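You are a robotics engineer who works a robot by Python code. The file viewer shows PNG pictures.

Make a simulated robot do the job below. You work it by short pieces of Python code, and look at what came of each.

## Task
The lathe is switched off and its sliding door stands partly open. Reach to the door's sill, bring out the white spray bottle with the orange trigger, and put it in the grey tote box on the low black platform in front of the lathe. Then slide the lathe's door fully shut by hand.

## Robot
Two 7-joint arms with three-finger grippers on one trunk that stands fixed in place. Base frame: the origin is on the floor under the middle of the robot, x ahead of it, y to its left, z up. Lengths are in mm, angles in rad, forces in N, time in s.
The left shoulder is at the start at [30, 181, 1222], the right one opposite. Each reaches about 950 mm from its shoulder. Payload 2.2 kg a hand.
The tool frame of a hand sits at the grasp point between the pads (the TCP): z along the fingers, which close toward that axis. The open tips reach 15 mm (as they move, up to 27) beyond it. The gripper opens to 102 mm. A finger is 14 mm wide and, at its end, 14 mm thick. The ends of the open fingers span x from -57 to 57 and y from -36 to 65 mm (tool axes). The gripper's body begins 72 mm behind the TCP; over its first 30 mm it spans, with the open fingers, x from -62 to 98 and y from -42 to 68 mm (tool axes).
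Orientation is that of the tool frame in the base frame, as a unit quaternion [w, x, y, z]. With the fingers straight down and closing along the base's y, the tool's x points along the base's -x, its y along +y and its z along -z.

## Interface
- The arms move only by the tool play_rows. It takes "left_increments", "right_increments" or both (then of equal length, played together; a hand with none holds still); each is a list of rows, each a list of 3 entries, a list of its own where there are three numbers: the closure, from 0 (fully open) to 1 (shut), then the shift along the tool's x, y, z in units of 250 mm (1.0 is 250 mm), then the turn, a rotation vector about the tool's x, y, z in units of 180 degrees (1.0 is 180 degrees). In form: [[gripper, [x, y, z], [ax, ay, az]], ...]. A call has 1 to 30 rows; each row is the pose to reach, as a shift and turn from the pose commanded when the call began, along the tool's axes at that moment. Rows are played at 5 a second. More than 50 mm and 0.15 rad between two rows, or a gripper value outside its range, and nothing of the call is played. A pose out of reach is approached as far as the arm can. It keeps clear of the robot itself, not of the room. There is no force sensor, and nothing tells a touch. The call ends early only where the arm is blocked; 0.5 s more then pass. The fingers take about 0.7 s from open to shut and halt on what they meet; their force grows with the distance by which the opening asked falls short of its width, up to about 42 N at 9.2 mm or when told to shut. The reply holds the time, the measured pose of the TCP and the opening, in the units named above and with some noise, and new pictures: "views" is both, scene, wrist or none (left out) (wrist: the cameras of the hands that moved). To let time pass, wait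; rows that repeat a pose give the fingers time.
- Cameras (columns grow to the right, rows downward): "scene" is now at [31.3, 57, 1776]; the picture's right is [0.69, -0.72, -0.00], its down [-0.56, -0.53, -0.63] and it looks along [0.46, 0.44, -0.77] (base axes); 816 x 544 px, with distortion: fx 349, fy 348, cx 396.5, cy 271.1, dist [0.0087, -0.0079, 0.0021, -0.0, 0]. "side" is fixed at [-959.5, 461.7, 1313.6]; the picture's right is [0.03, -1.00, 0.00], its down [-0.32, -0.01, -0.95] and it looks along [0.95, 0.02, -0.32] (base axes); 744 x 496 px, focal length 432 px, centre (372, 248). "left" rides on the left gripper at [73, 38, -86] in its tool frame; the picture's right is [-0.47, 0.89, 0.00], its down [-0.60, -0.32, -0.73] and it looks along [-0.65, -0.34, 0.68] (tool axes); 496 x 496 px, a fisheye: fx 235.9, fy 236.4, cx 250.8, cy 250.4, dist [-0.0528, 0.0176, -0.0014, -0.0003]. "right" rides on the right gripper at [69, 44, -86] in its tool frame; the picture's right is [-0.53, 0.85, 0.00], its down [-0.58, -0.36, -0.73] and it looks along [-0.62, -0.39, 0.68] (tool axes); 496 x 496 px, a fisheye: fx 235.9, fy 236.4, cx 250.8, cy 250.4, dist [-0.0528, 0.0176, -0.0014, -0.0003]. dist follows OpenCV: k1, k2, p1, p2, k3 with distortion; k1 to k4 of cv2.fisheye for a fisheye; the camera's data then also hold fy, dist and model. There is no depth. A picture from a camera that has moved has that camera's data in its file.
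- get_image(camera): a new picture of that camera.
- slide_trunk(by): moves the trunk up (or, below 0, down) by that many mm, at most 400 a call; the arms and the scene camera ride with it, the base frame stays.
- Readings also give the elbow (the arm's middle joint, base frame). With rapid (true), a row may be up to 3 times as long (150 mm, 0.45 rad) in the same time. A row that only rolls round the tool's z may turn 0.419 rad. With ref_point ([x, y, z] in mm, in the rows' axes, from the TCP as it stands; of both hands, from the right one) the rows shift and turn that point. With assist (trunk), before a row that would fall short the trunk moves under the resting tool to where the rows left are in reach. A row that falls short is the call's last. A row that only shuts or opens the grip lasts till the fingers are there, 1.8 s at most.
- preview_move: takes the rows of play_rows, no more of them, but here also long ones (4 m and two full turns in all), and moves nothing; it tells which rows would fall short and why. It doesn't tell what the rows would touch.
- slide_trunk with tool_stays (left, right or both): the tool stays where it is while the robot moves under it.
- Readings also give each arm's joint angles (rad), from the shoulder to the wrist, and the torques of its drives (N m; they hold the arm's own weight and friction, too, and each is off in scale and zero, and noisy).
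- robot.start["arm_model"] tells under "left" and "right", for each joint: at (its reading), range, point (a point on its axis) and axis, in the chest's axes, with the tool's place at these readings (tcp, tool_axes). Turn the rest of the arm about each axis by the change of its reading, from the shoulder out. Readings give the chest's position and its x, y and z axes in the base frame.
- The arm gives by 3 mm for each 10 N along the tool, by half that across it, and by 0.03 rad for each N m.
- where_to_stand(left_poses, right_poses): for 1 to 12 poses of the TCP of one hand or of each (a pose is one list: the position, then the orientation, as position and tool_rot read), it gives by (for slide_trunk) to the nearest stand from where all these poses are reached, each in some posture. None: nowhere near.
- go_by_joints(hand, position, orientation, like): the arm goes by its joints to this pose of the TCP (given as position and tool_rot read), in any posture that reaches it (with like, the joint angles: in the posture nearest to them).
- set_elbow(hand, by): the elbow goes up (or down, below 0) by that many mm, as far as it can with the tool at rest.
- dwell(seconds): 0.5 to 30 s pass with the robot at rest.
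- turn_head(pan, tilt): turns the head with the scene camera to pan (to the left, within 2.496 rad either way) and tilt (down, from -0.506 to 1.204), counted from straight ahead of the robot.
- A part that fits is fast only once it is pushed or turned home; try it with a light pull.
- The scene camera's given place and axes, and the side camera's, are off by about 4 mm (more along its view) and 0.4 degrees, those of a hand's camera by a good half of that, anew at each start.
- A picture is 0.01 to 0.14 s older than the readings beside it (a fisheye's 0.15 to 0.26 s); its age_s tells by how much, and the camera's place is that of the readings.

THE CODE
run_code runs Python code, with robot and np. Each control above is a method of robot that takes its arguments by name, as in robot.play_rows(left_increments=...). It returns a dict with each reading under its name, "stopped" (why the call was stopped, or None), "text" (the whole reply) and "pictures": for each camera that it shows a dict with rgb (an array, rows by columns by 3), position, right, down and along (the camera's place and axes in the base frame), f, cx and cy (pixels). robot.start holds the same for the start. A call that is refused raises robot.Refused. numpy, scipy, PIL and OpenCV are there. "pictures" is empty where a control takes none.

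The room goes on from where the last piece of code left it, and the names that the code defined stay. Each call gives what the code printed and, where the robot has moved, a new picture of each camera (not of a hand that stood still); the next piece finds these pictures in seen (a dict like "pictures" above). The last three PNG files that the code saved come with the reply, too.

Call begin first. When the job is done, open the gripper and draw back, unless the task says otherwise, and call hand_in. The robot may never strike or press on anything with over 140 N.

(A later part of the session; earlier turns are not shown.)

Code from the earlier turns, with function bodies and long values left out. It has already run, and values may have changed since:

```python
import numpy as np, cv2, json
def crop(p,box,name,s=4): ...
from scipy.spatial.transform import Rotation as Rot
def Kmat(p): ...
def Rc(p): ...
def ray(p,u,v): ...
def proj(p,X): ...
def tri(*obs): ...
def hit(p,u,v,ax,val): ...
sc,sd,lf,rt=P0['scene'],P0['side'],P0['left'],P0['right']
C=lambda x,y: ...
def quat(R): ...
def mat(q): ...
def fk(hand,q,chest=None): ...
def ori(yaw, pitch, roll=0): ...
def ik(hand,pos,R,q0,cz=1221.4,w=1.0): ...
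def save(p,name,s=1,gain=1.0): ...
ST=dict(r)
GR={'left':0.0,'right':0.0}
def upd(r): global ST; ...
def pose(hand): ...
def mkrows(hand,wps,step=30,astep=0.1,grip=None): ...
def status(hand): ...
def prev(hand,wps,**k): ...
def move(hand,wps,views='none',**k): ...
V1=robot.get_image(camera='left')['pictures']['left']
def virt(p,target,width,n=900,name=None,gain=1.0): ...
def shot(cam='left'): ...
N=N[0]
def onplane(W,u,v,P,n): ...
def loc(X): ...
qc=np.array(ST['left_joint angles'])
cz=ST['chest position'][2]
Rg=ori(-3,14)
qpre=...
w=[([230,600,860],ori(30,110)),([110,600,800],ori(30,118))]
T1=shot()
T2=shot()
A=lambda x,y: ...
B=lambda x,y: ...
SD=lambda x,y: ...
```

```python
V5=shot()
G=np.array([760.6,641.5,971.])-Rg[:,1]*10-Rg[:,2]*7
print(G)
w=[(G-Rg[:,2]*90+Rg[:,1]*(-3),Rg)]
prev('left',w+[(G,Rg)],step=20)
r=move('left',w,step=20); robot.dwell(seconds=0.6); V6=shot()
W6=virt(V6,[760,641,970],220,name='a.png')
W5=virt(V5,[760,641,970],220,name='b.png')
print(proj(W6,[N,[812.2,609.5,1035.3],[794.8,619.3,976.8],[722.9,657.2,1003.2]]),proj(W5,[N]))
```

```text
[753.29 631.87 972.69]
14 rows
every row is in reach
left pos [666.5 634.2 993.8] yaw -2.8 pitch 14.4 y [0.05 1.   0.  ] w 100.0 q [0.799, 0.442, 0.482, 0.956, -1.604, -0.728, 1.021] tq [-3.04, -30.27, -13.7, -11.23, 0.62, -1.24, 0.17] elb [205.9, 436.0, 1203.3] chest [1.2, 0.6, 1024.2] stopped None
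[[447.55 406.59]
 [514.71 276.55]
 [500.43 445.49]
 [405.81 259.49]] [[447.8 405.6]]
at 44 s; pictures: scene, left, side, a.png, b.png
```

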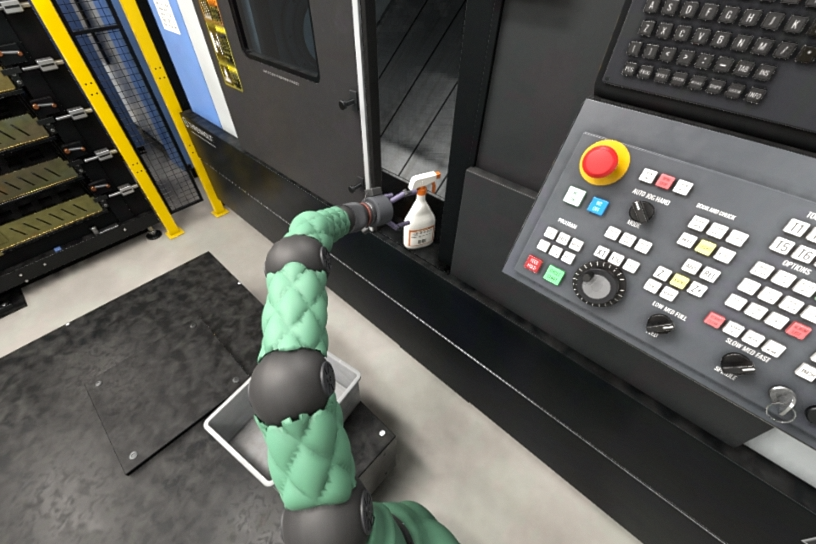

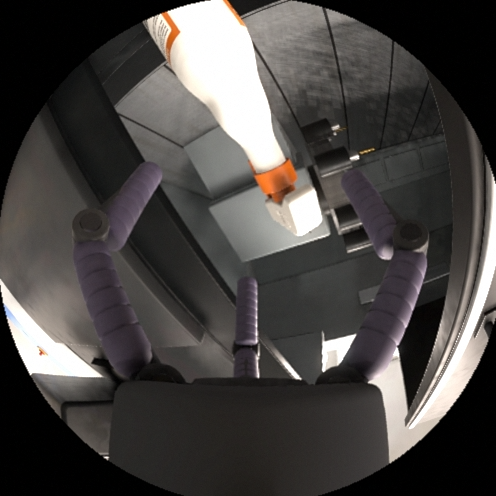

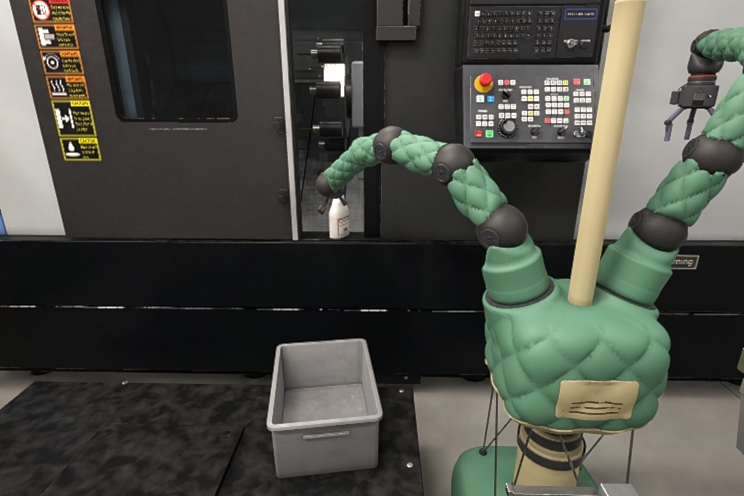

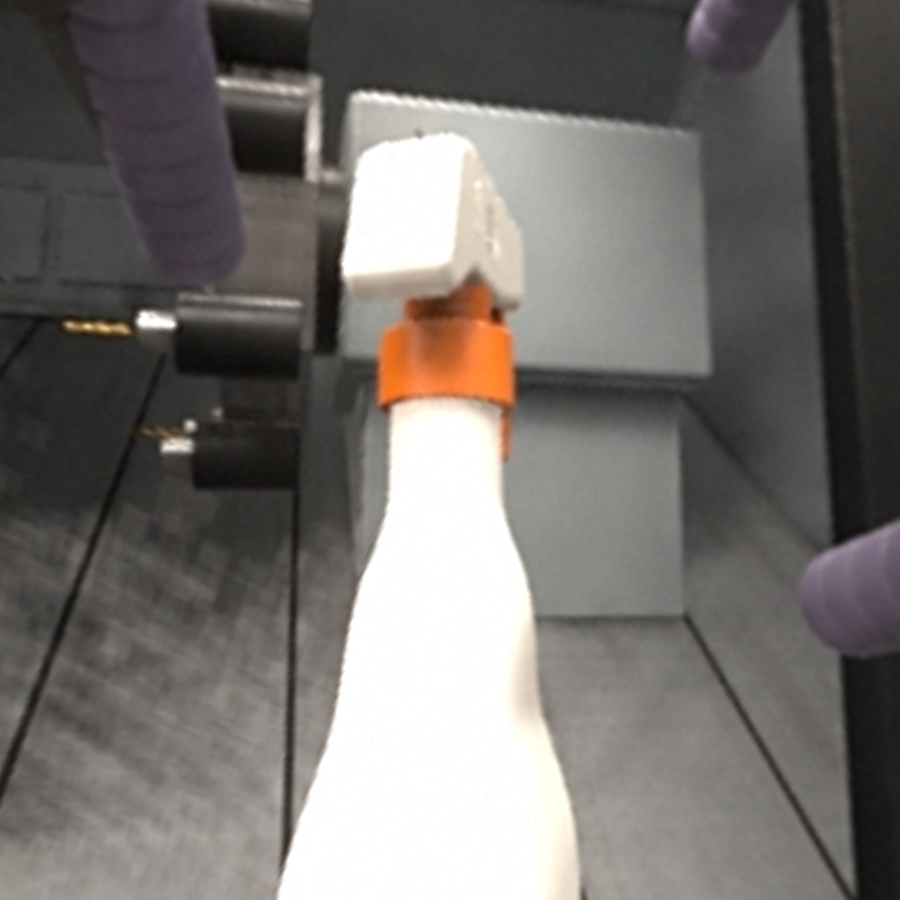

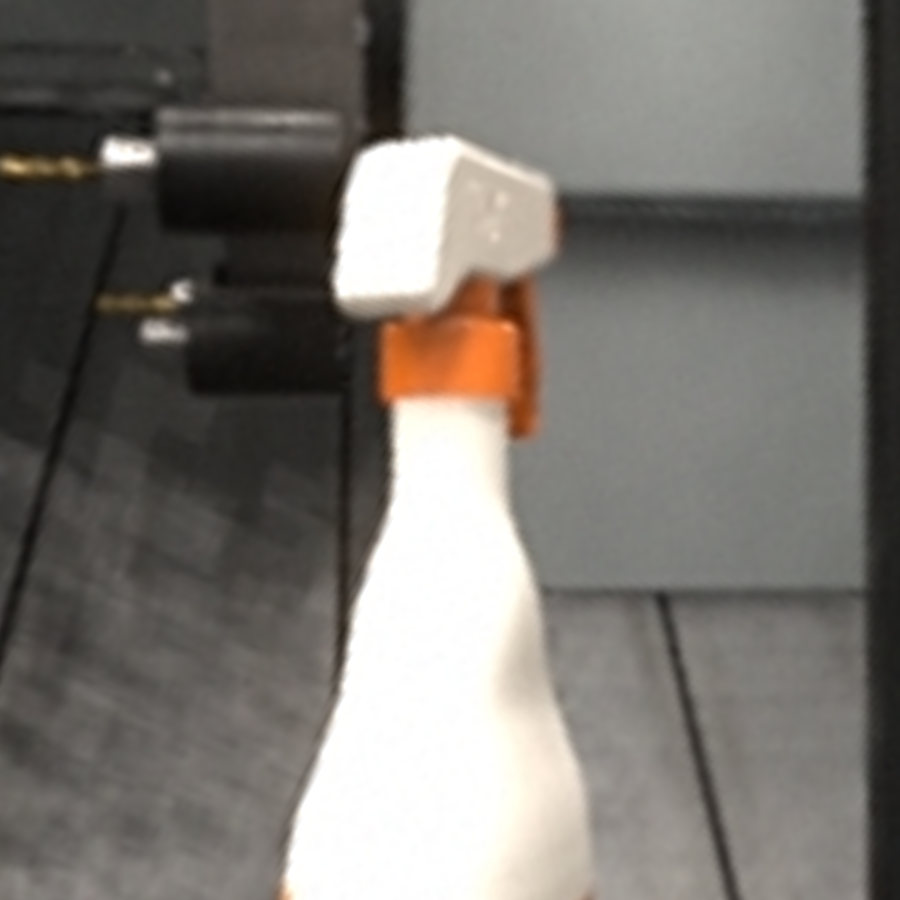

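```python
r=move('left',[(G+Rg[:,1]*(-3),Rg)],step=10); robot.dwell(seconds=0.5); V7=shot(); save(V7,'a.png',2)
r=move('left',[(G+Rg[:,1]*(-1),Rg,0.3,4)],step=10); robot.dwell(seconds=0.6); V8=shot(); save(V8,'b.png',2)
virt(shot('scene'),[750,641,950],360,name='c.png');
p,R=pose('left'); print('neck in tool',R.T@(np.array([760.6,641.5,971])-p))
```

```text
left pos [753.7 629.1 972.3] yaw -2.9 pitch 14.1 y [ 0.05  1.   -0.  ] w 100.0 q [0.71, 0.771, 0.281, 0.719, -1.716, -0.654, 1.204] tq [-4.42, -35.11, -14.3, -11.4, 0.65, -0.84, 0.18] elb [267.3, 440.8, 1139.7] chest [2.6, 1.7, 1024.4] stopped None
left pos [753.1 632.5 971.5] yaw -3.2 pitch 13.9 y [0.06 1.   0.  ] w 69.4 q [0.716, 0.78, 0.274, 0.712, -1.721, -0.668, 1.204] tq [-4.07, -35.34, -13.6, -11.28, 0.58, -0.95, 0.19] elb [266.8, 440.8, 1134.5] chest [2.5, 1.6, 1024.4] stopped None
neck in tool [-1.19  9.4   6.9 ]
at 48 s; pictures: scene, left, side, a.png, b.png, c.png
```

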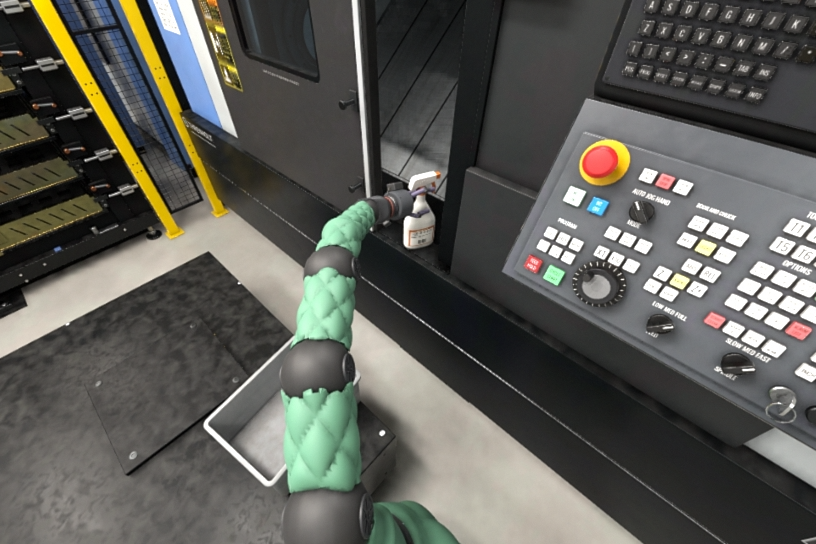

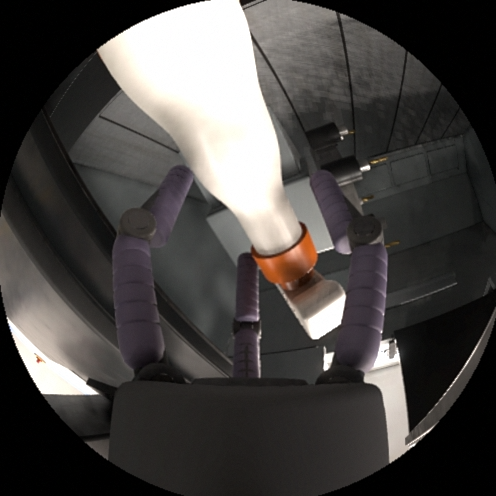

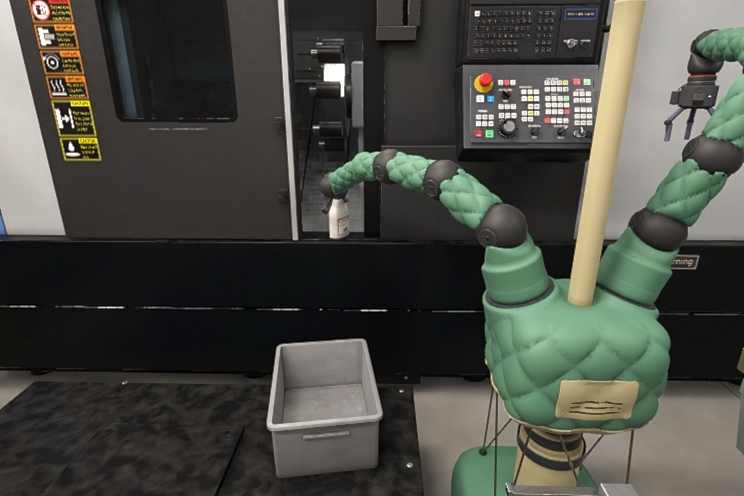

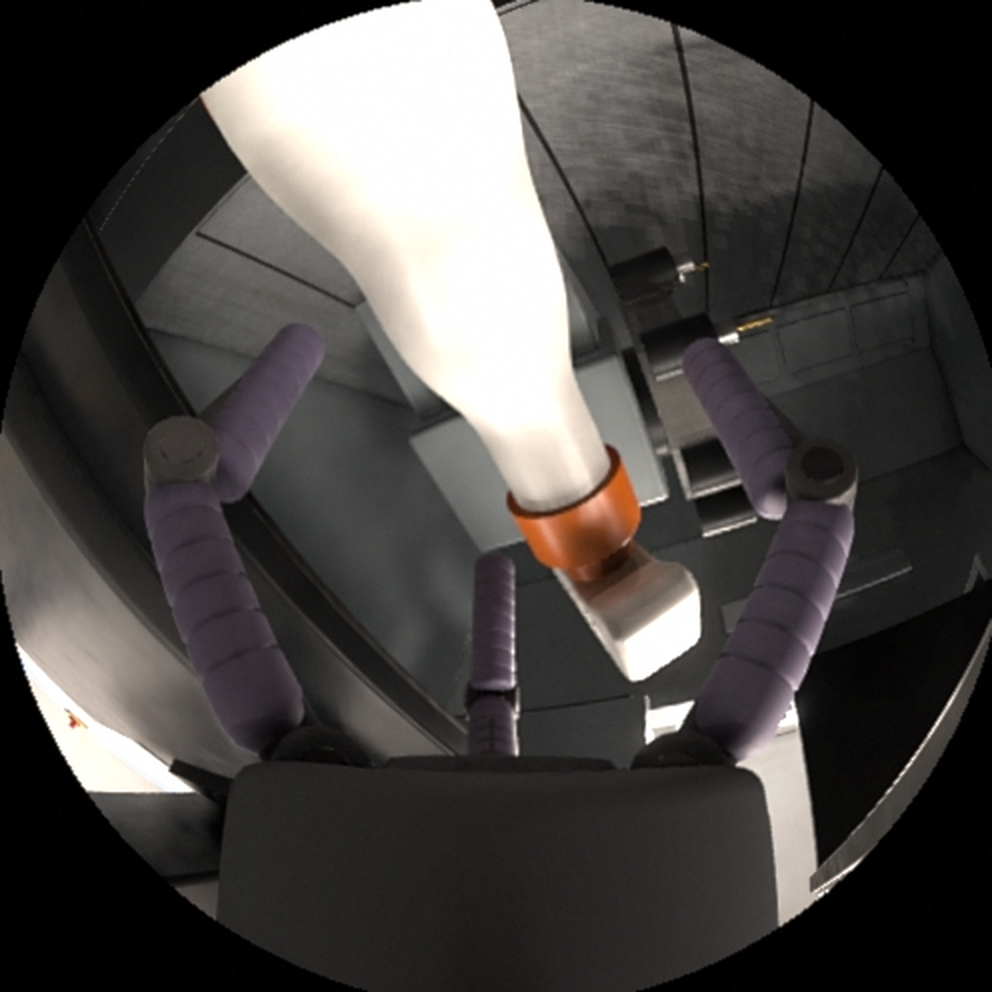

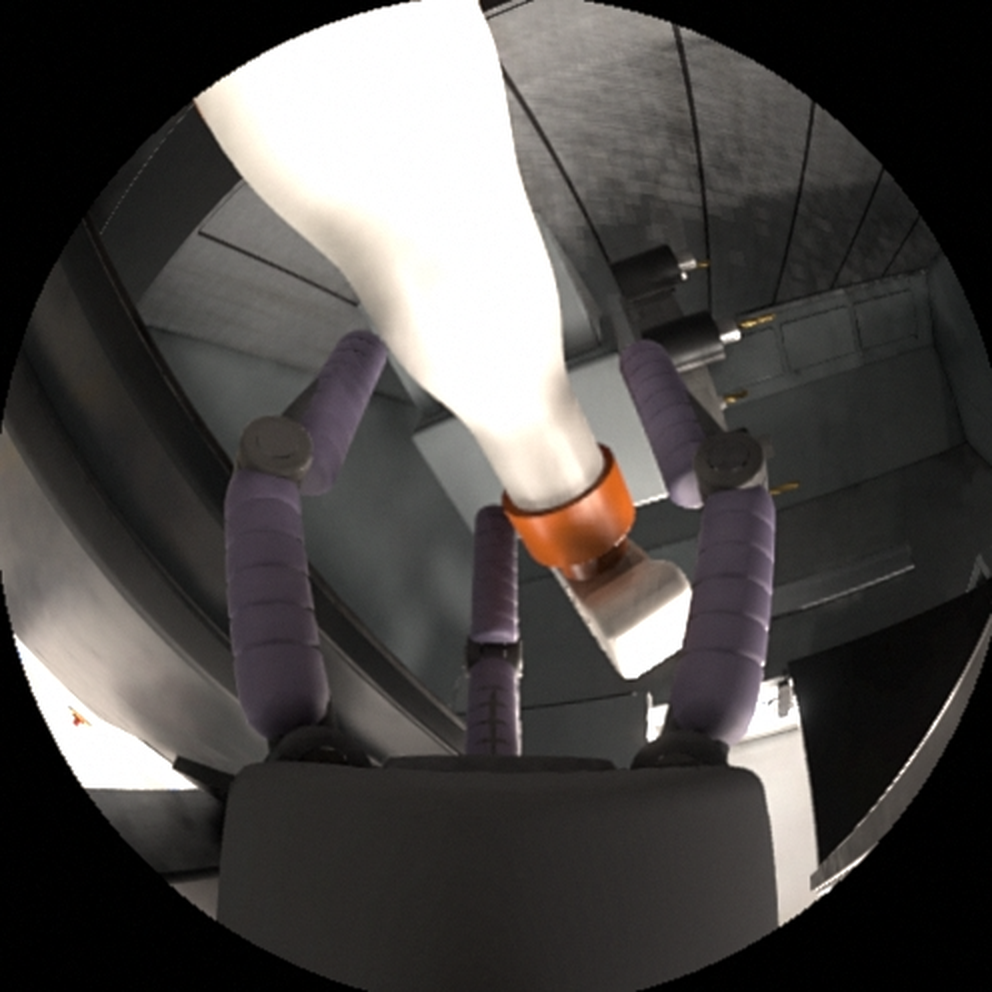

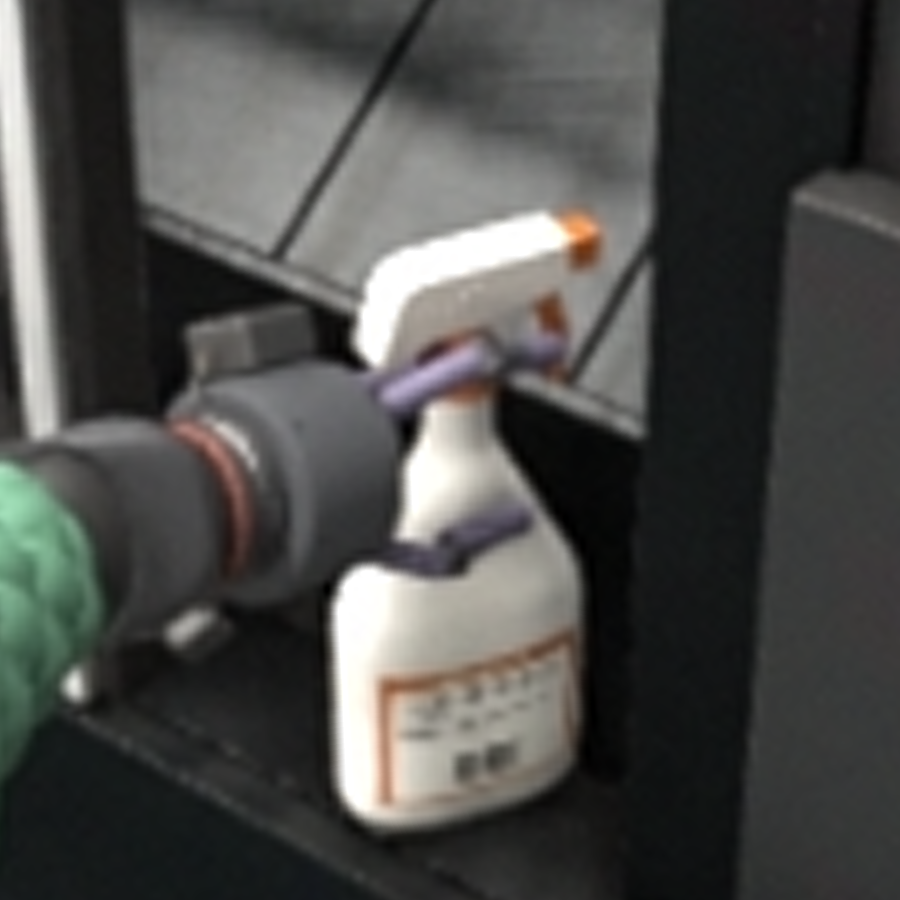

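```python
def rel(hand,d=(0,0,0),g=None,n=1,rv=(0,0,0)):
    # shift d in base axes, from the commanded pose
    p,R=pose(hand); g0=GR[hand]; g=g0 if g is None else g
    rows=[[float(g0+(g-g0)*i/n),(R.T@np.array(d,float)*i/n/250).tolist(),(R.T@np.array(rv,float)*i/n/np.pi).tolist()] for i in range(1,n+1)]
    r=upd(robot.play_rows(**{hand+'_increments':rows})); GR[hand]=g; status(hand); return r
rel('left',Rg[:,2]*2+np.array([0,-0.5,0]),0.46,4)
rel('left',g=0.66,n=6)
rel('left',g=1.0,n=3)
robot.dwell(seconds=0.6); V9=shot(); save(V9,'b.png',2)
virt(shot('scene'),[750,641,950],360,name='c.png');
```

```text
left pos [754.8 630.1 974.2] yaw -3.1 pitch 13.9 y [0.05 1.   0.  ] w 53.0 q [0.712, 0.785, 0.271, 0.707, -1.723, -0.667, 1.206] tq [-3.92, -34.69, -14.3, -11.67, 0.51, -1.15, 0.28] elb [267.3, 441.8, 1131.2] chest [2.6, 1.6, 1024.4] stopped None
left pos [752.7 630.5 972.7] yaw -3.5 pitch 13.7 y [ 0.06  1.   -0.02] w 43.2 q [0.714, 0.791, 0.264, 0.709, -1.724, -0.675, 1.225] tq [-3.25, -34.87, -13.97, -11.29, 0.36, -0.27, -0.32] elb [267.3, 441.8, 1131.2] chest [2.3, 1.4, 1024.4] stopped None
left pos [752.7 630.5 972.7] yaw -3.5 pitch 13.7 y [ 0.06  1.   -0.02] w 43.2 q [0.714, 0.789, 0.264, 0.709, -1.724, -0.675, 1.223] tq [-3.55, -34.26, -13.94, -11.36, 0.28, -0.13, -0.3] elb [267.3, 441.8, 1131.2] chest [2.3, 1.4, 1024.4] stopped None
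at 54 s; pictures: scene, left, side, b.png, c.png
```

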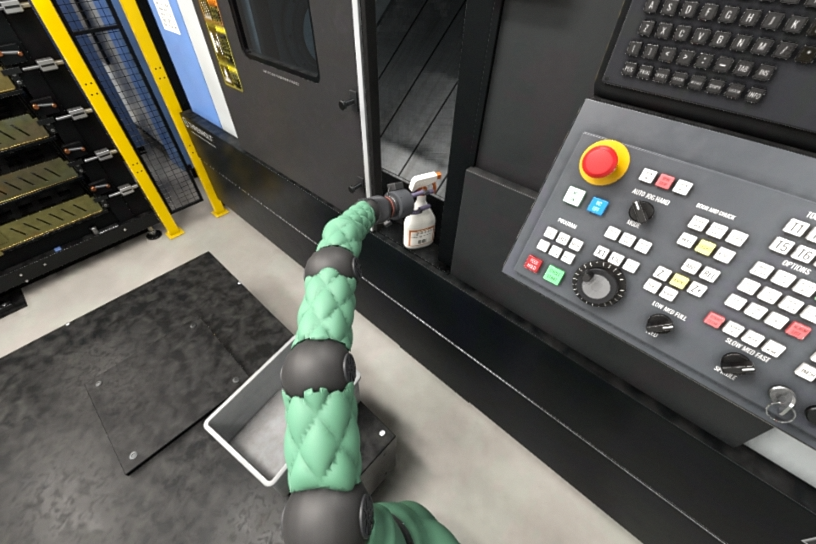

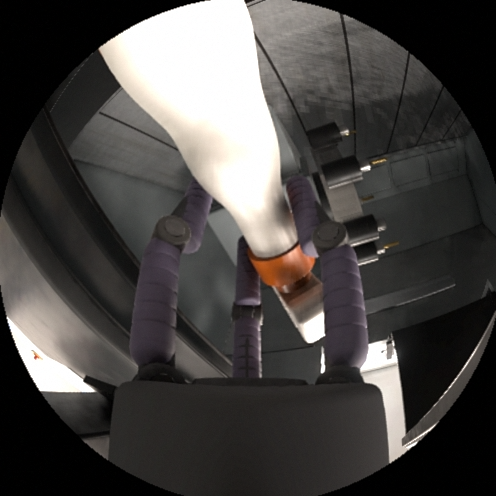

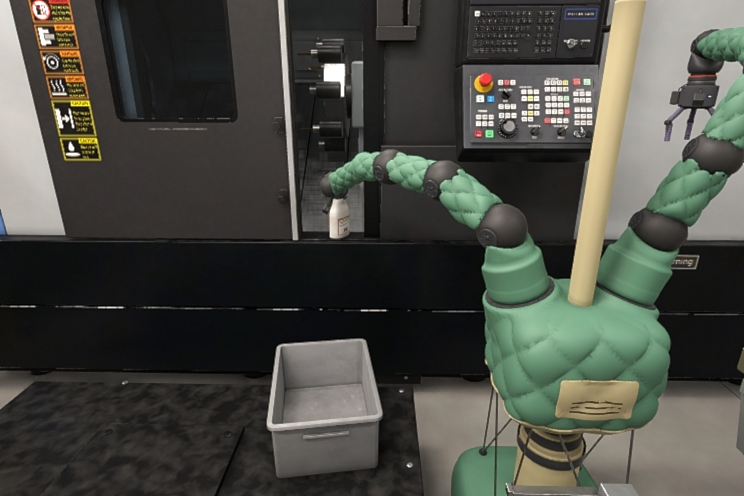

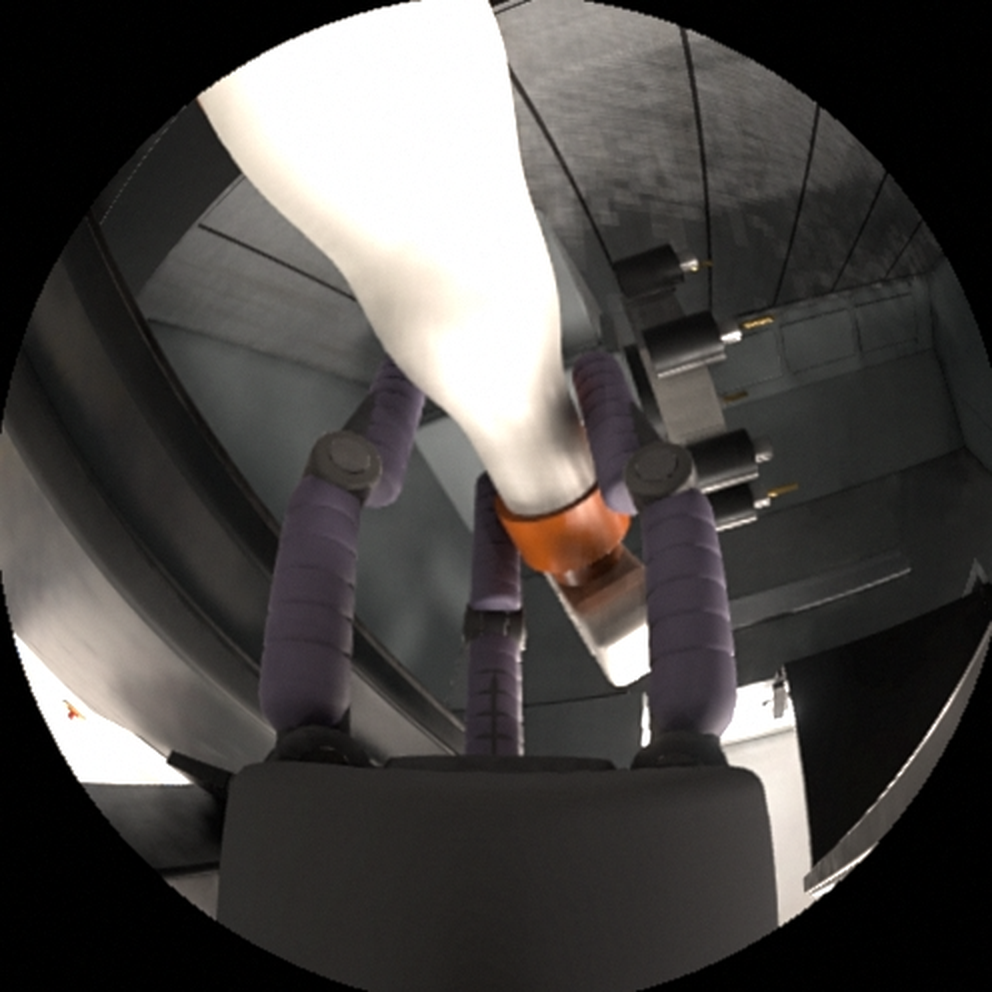

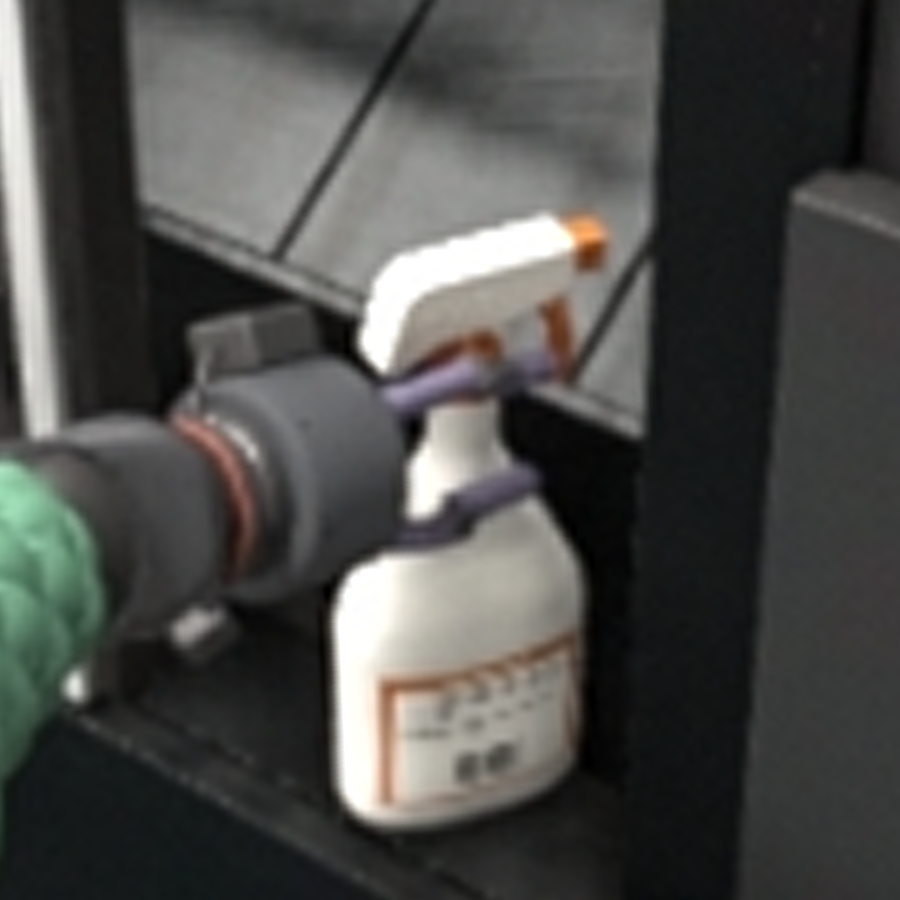

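```python
PG,RG=pose('left')
rel('left',(0,0,30),n=5)
robot.dwell(seconds=0.6); V10=shot(); save(V10,'b.png',2)
virt(shot('scene'),[750,641,950],360,name='c.png');
virt(shot('side'),[750,641,920],400,name='a.png');
```

```text
left pos [ 754.6  630.2 1004.1] yaw -3.5 pitch 13.7 y [ 0.06  1.   -0.  ] w 43.2 q [0.7, 0.752, 0.237, 0.735, -1.77, -0.665, 1.274] tq [-5.58, -43.2, -18.51, -15.86, 1.3, -1.67, 0.2] elb [264.2, 435.7, 1157.3] chest [4.0, 1.6, 1024.8] stopped None
at 56 s; pictures: scene, left, side, b.png, c.png, a.png
```

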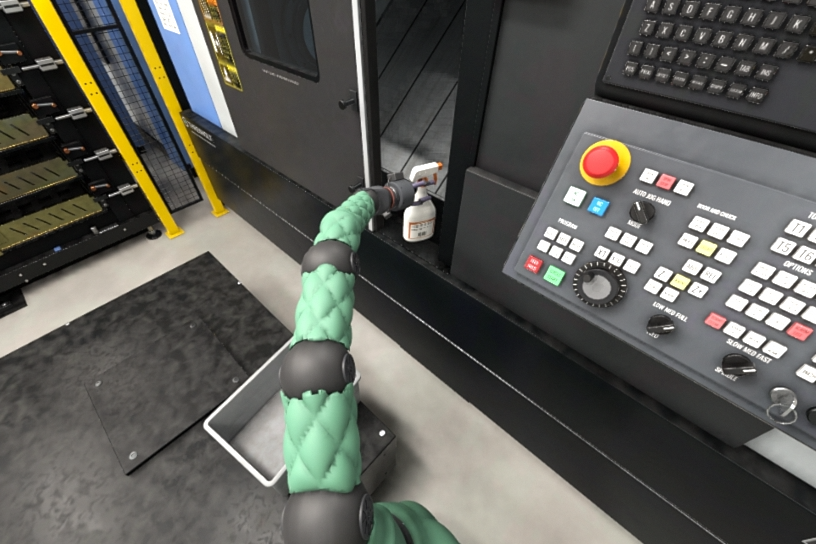

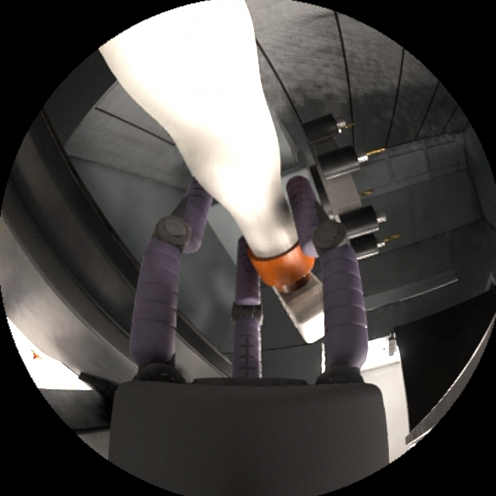

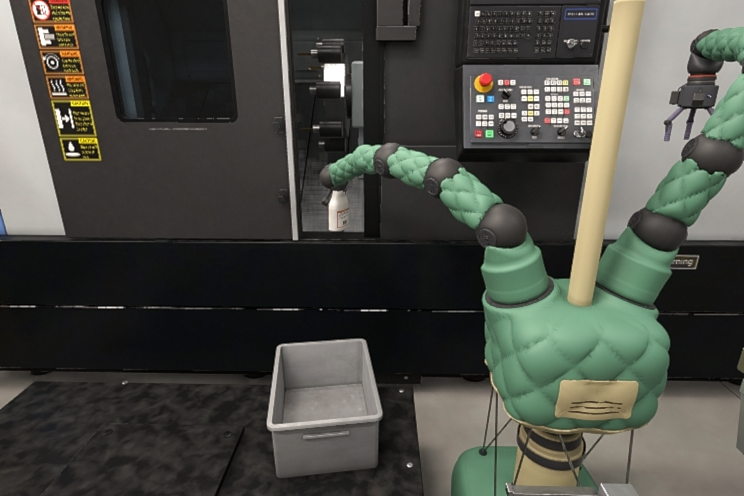

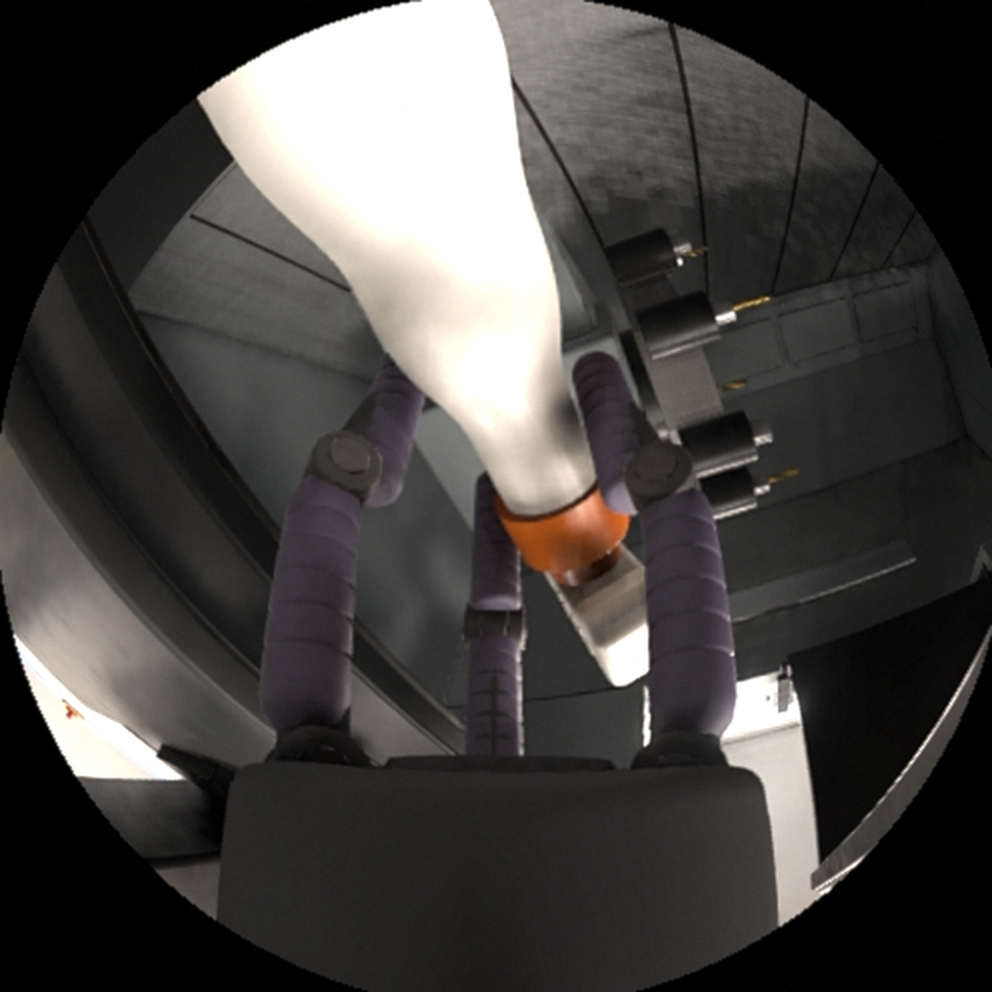

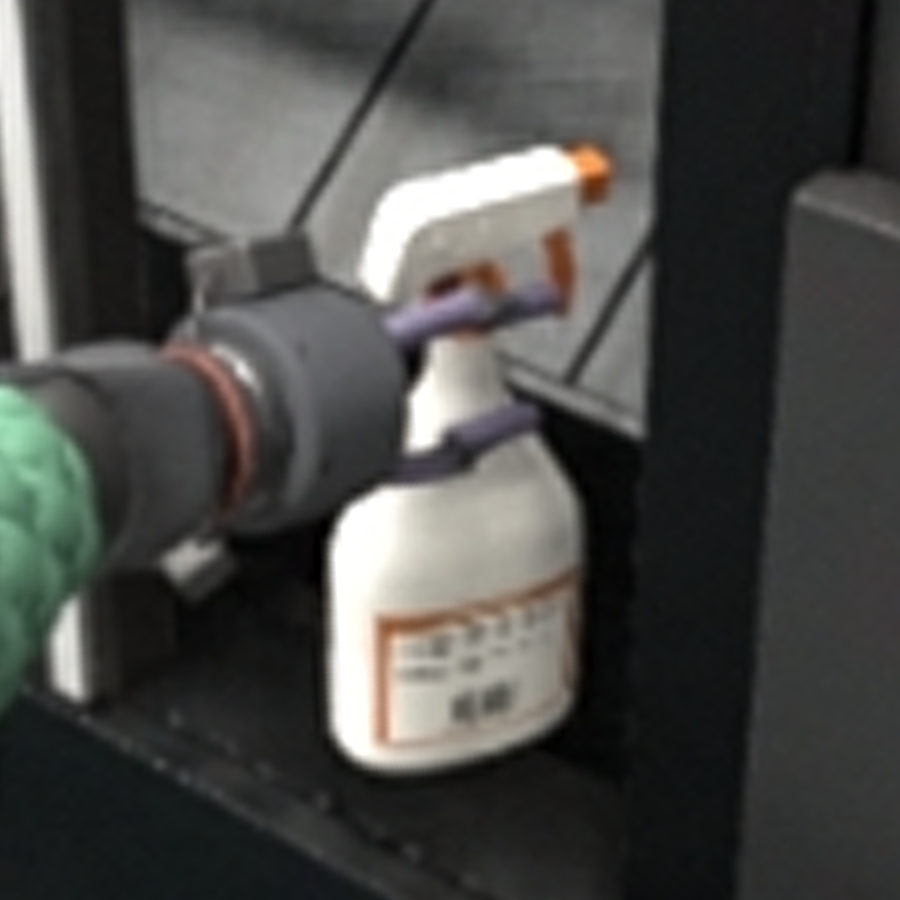

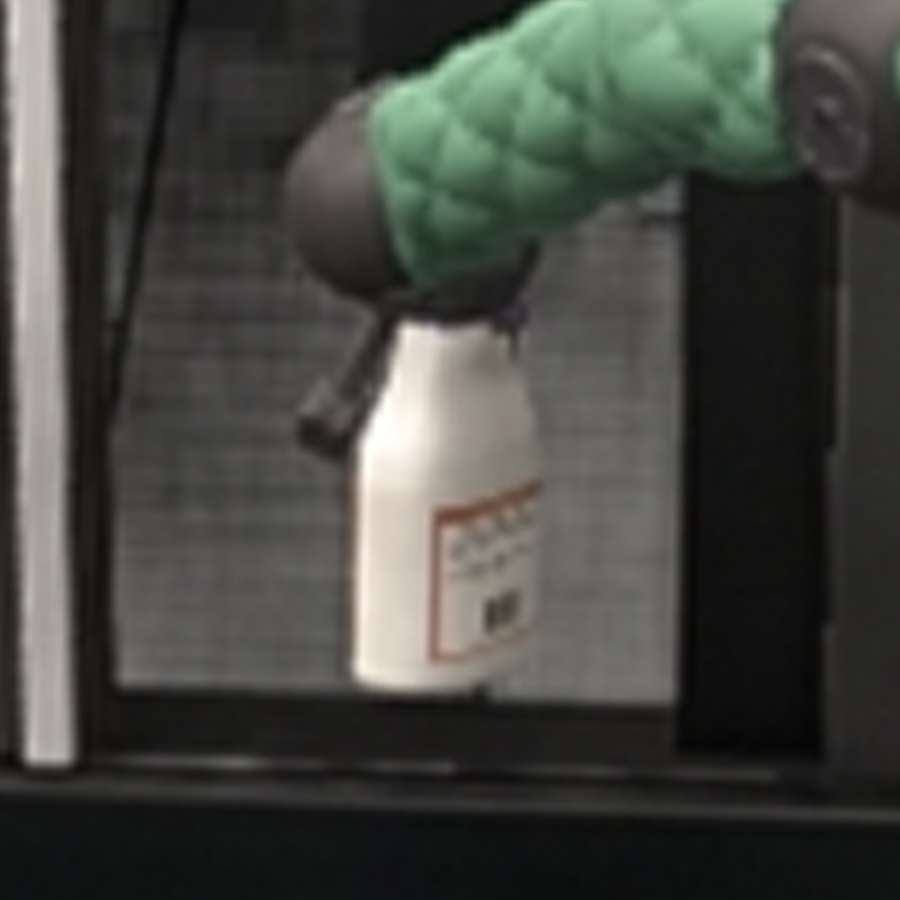

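```python
def Rz(a): return Rot.from_rotvec([0,0,np.radians(a)]).as_matrix()
Rup=Rot.from_rotvec(np.radians(-2.0)*np.array([1,-0.05,0])).as_matrix()@pose('left')[1]
w=[([735,631,1005],None,1.0,2),([520,640,1005],Rup)]
prev('left',w+[([330,640,930],Rz(14)@Rup),([178,634,800],Rz(23)@Rup)],step=30)
r=move('left',w,step=18)
w=[([330,640,930],Rz(14)@Rup),([178,634,800],Rz(23)@Rup)]
r=move('left',w,step=20); robot.dwell(seconds=0.6)
r=upd(robot.turn_head(pan=1.2,tilt=1.1))
SA=shot('side'); SB=shot('scene')
WA=virt(SA,[180,640,600],600,name='a.png');WB=virt(SB,[180,640,650],600,name='b.png')
```

```text
24 rows
every row is in reach
left pos [ 518.3  637.3 1004.1] yaw -3.7 pitch 13.7 y [ 0.06  1.   -0.03] w 42.8 q [1.018, 0.112, 0.606, 1.272, -1.581, -0.949, 0.901] tq [-2.0, -32.46, -16.03, -13.94, 1.55, -3.51, 0.06] elb [122.6, 424.5, 1259.2] chest [2.3, 2.1, 1022.6] stopped None
left pos [180.3 635.8 798.3] yaw 18.9 pitch 13.9 y [-0.33  0.94 -0.04] w 42.8 q [1.716, 0.084, 1.011, 1.463, -1.433, -1.337, 0.297] tq [0.74, -25.87, -12.4, -6.43, 0.58, -4.97, 0.11] elb [-0.3, 445.5, 1180.9] chest [1.0, 1.1, 1026.2] stopped None
at 67 s; pictures: scene, left, side, a.png, b.png
```

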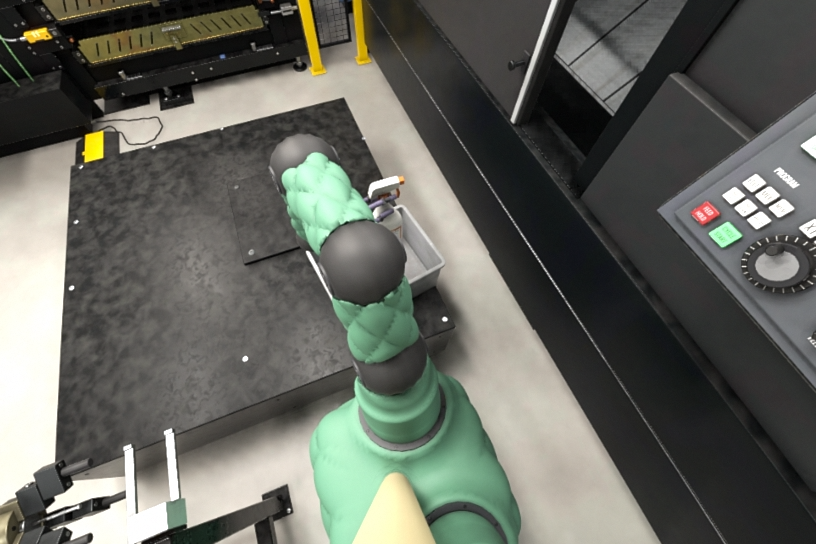

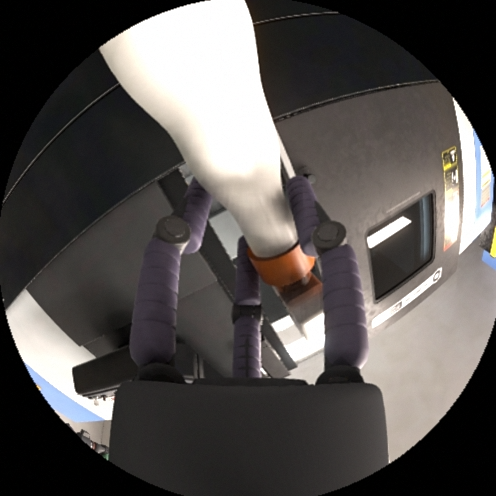

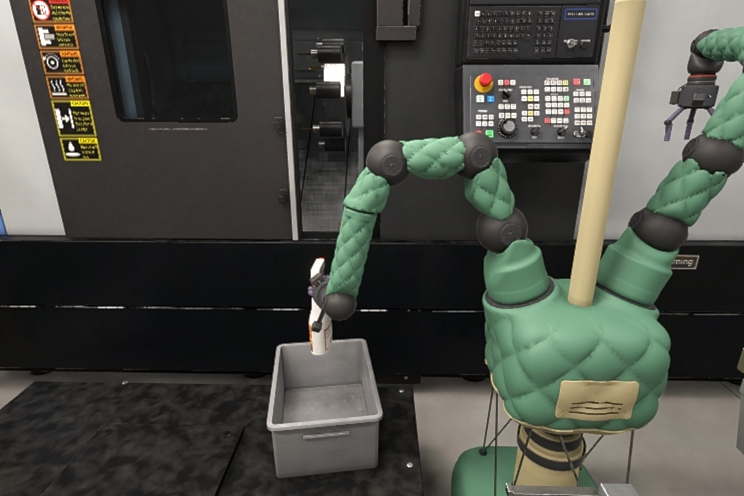

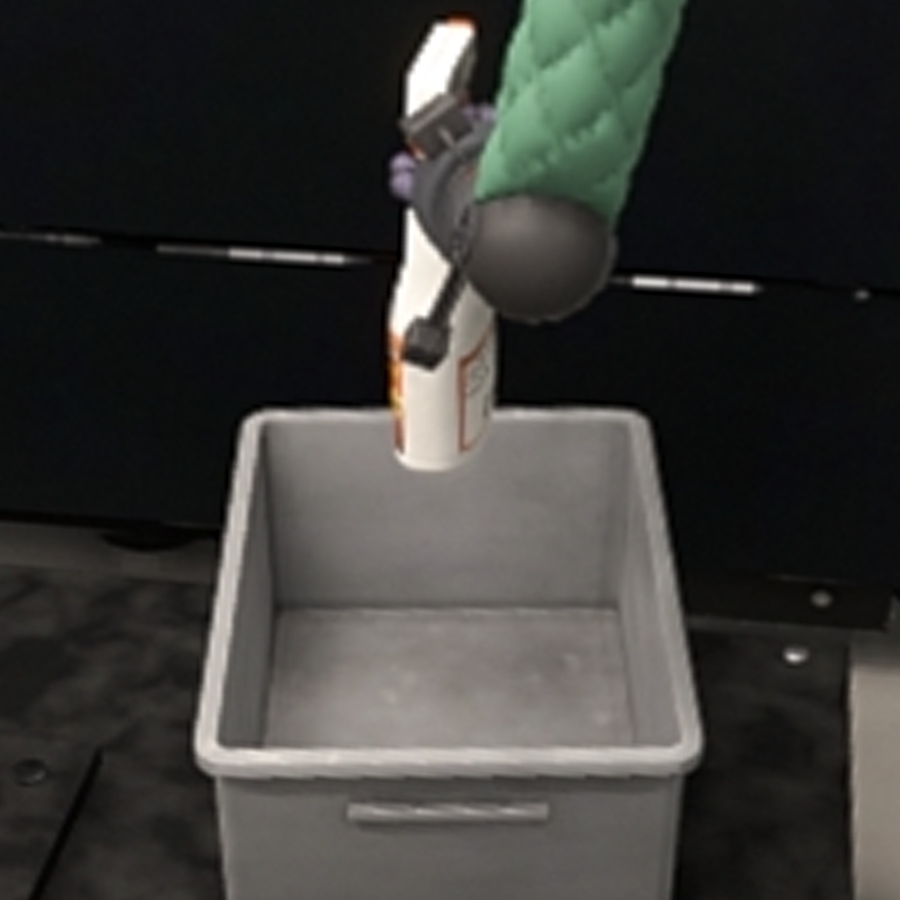

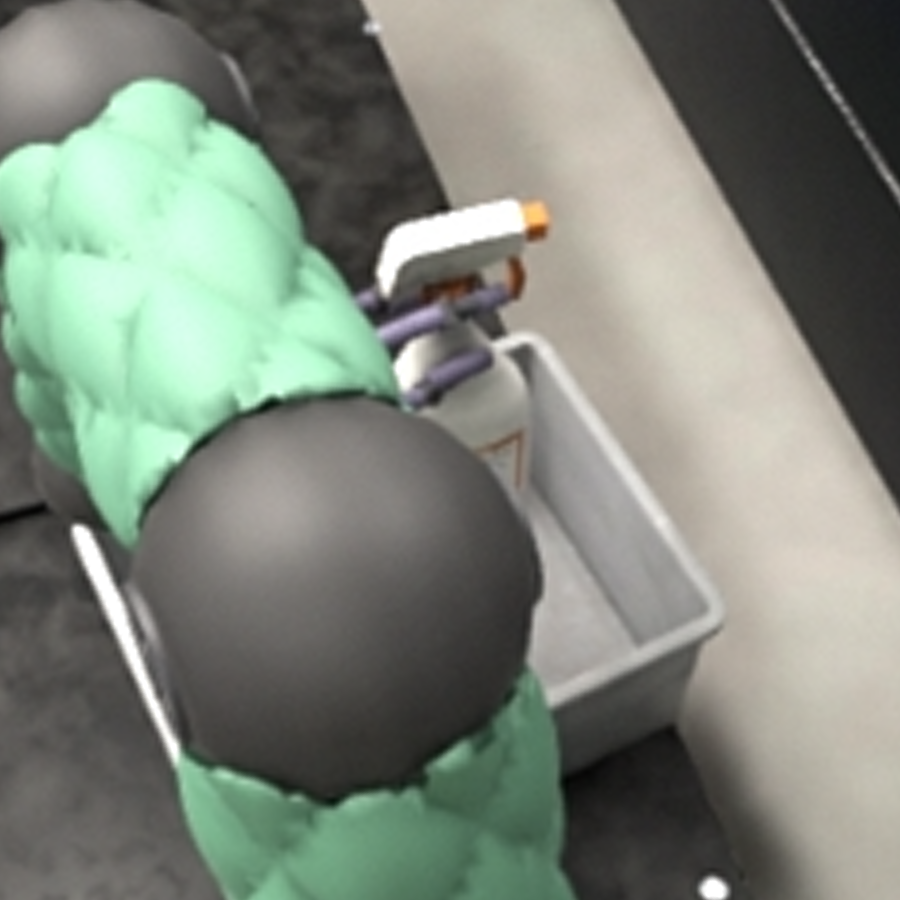

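```python
p,R=pose('left')
w=[([p[0],p[1],610],None),([p[0],p[1],586],None,1.0,4)]
prev('left',w,step=18)
r=move('left',w,step=18)
base=ST['left_joint torques'][5]
for i in range(16):
    z0=pose('left')[0][2]
    r=rel('left',(0,0,-3),n=1)
    if ST['left_joint torques'][5]>base+1.3 or ST['stopped']: break
SA=shot('side'); SB=shot('scene')
WA=virt(SA,[180,640,500],500,name='a.png');WB=virt(SB,[180,640,550],500,name='b.png')
```

```text
15 rows
every row is in reach
left pos [179.  635.3 585.6] yaw 18.7 pitch 13.8 y [-0.33  0.94 -0.04] w 42.8 q [1.698, 0.778, 0.949, 0.967, -1.384, -1.354, 0.152] tq [1.58, -29.1, -9.49, -4.47, 0.2, -5.08, 0.24] elb [-6.0, 493.6, 983.7] chest [0.9, 1.3, 1026.2] stopped None
left pos [178.1 636.2 582.8] yaw 18.8 pitch 13.7 y [-0.33  0.94 -0.04] w 42.8 q [1.696, 0.791, 0.946, 0.958, -1.384, -1.354, 0.152] tq [1.08, -28.94, -9.35, -4.51, 0.13, -5.12, 0.17] elb [-7.1, 494.5, 978.2] chest [0.9, 1.3, 1026.2] stopped None
left pos [179.1 635.4 579.6] yaw 18.8 pitch 13.7 y [-0.33  0.94 -0.04] w 42.8 q [1.696, 0.803, 0.941, 0.949, -1.382, -1.353, 0.152] tq [1.91, -28.46, -9.71, -4.83, 0.13, -5.19, 0.2] elb [-8.2, 493.1, 977.4] chest [0.9, 1.2, 1026.2] stopped None
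left pos [180.3 634.8 576.3] yaw 18.8 pitch 13.7 y [-0.33  0.94 -0.04] w 42.8 q [1.693, 0.812, 0.939, 0.944, -1.381, -1.353, 0.15] tq [1.87, -28.95, -9.12, -4.77, 0.12, -5.2, 0.15] elb [-7.9, 494.1, 973.4] chest [0.9, 1.3, 1026.2] stopped None
left pos [180.4 634.8 573.4] yaw 18.9 pitch 13.8 y [-0.33  0.94 -0.04] w 42.8 q [1.693, 0.824, 0.935, 0.935, -1.381, -1.353, 0.152] tq [1.52, -29.28, -9.53, -4.71, 0.23, -5.21, 0.21] elb [-6.2, 494.7, 971.1] chest [1.0, 1.3, 1026.2] stopped None
left pos [178.4 635.6 572.1] yaw 18.8 pitch 13.7 y [-0.33  0.94 -0.04] w 42.8 q [1.693, 0.833, 0.932, 0.929, -1.381, -1.353, 0.154] tq [1.49, -29.27, -9.51, -4.81, 0.17, -5.28, 0.15] elb [-12.9, 495.9, 968.9] chest [0.9, 1.3, 1026.2] stopped None
left pos [178.9 637.1 567.9] yaw 18.8 pitch 13.7 y [-0.33  0.94 -0.04] w 42.8 q [1.695, 0.846, 0.927, 0.92, -1.382, -1.353, 0.155] tq [0.98, -28.91, -9.38, -4.16, 0.23, -5.02, 0.13] elb [-6.9, 492.5, 965.1] chest [0.9, 1.2, 1026.2] stopped None
left pos [179.3 634.8 565.6] yaw 18.7 pitch 13.8 y [-0.33  0.94 -0.04] w 42.8 q [1.693, 0.855, 0.923, 0.913, -1.381, -1.353, 0.154] tq [1.02, -29.56, -9.67, -4.91, 0.26, -5.3, 0.12] elb [-9.5, 487.4, 965.7] chest [0.9, 1.3, 1026.2] stopped None
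left pos [178.2 634.8 563.2] yaw 18.7 pitch 13.8 y [-0.33  0.94 -0.04] w 42.8 q [1.693, 0.864, 0.92, 0.906, -1.381, -1.353, 0.154] tq [1.08, -29.34, -9.33, -4.69, 0.26, -5.28, 0.15] elb [-6.0, 492.4, 958.1] chest [0.9, 1.3, 1026.2] stopped None
left pos [179.1 636.  558.6] yaw 18.8 pitch 13.8 y [-0.33  0.94 -0.04] w 42.8 q [1.693, 0.88, 0.915, 0.895, -1.381, -1.351, 0.155] tq [0.81, -29.26, -9.35, -4.41, 0.24, -5.2, 0.19] elb [-9.1, 490.5, 956.6] chest [0.9, 1.2, 1026.2] stopped None
left pos [179.7 636.6 556.8] yaw 18.8 pitch 13.8 y [-0.33  0.94 -0.04] w 42.8 q [1.693, 0.888, 0.911, 0.888, -1.382, -1.351, 0.157] tq [1.52, -29.07, -9.06, -4.6, 0.22, -5.3, 0.18] elb [-8.2, 492.2, 952.7] chest [0.9, 1.3, 1026.2] stopped None
left pos [178.2 636.6 554.1] yaw 18.7 pitch 13.8 y [-0.33  0.94 -0.04] w 42.8 q [1.693, 0.902, 0.904, 0.88, -1.382, -1.353, 0.159] tq [1.48, -29.93, -9.08, -4.29, 0.21, -5.15, 0.17] elb [-9.3, 491.4, 951.4] chest [0.9, 1.4, 1026.2] stopped None
left pos [179.1 636.5 550.6] yaw 18.8 pitch 13.8 y [-0.33  0.94 -0.04] w 42.8 q [1.693, 0.911, 0.902, 0.874, -1.382, -1.351, 0.159] tq [1.22, -29.36, -9.23, -4.8, 0.27, -5.3, 0.25] elb [-7.5, 492.6, 945.7] chest [0.9, 1.3, 1026.2] stopped None
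left pos [179.2 636.6 550.3] yaw 18.8 pitch 13.8 y [-0.33  0.94 -0.04] w 43.1 q [1.693, 0.915, 0.901, 0.871, -1.381, -1.349, 0.157] tq [1.9, -24.79, -7.81, -4.02, 0.37, -2.07, 0.15] elb [-10.9, 493.0, 946.3] chest [0.8, 0.4, 1024.0] stopped None
at 79 s; pictures: scene, left, side, a.png, b.png
```

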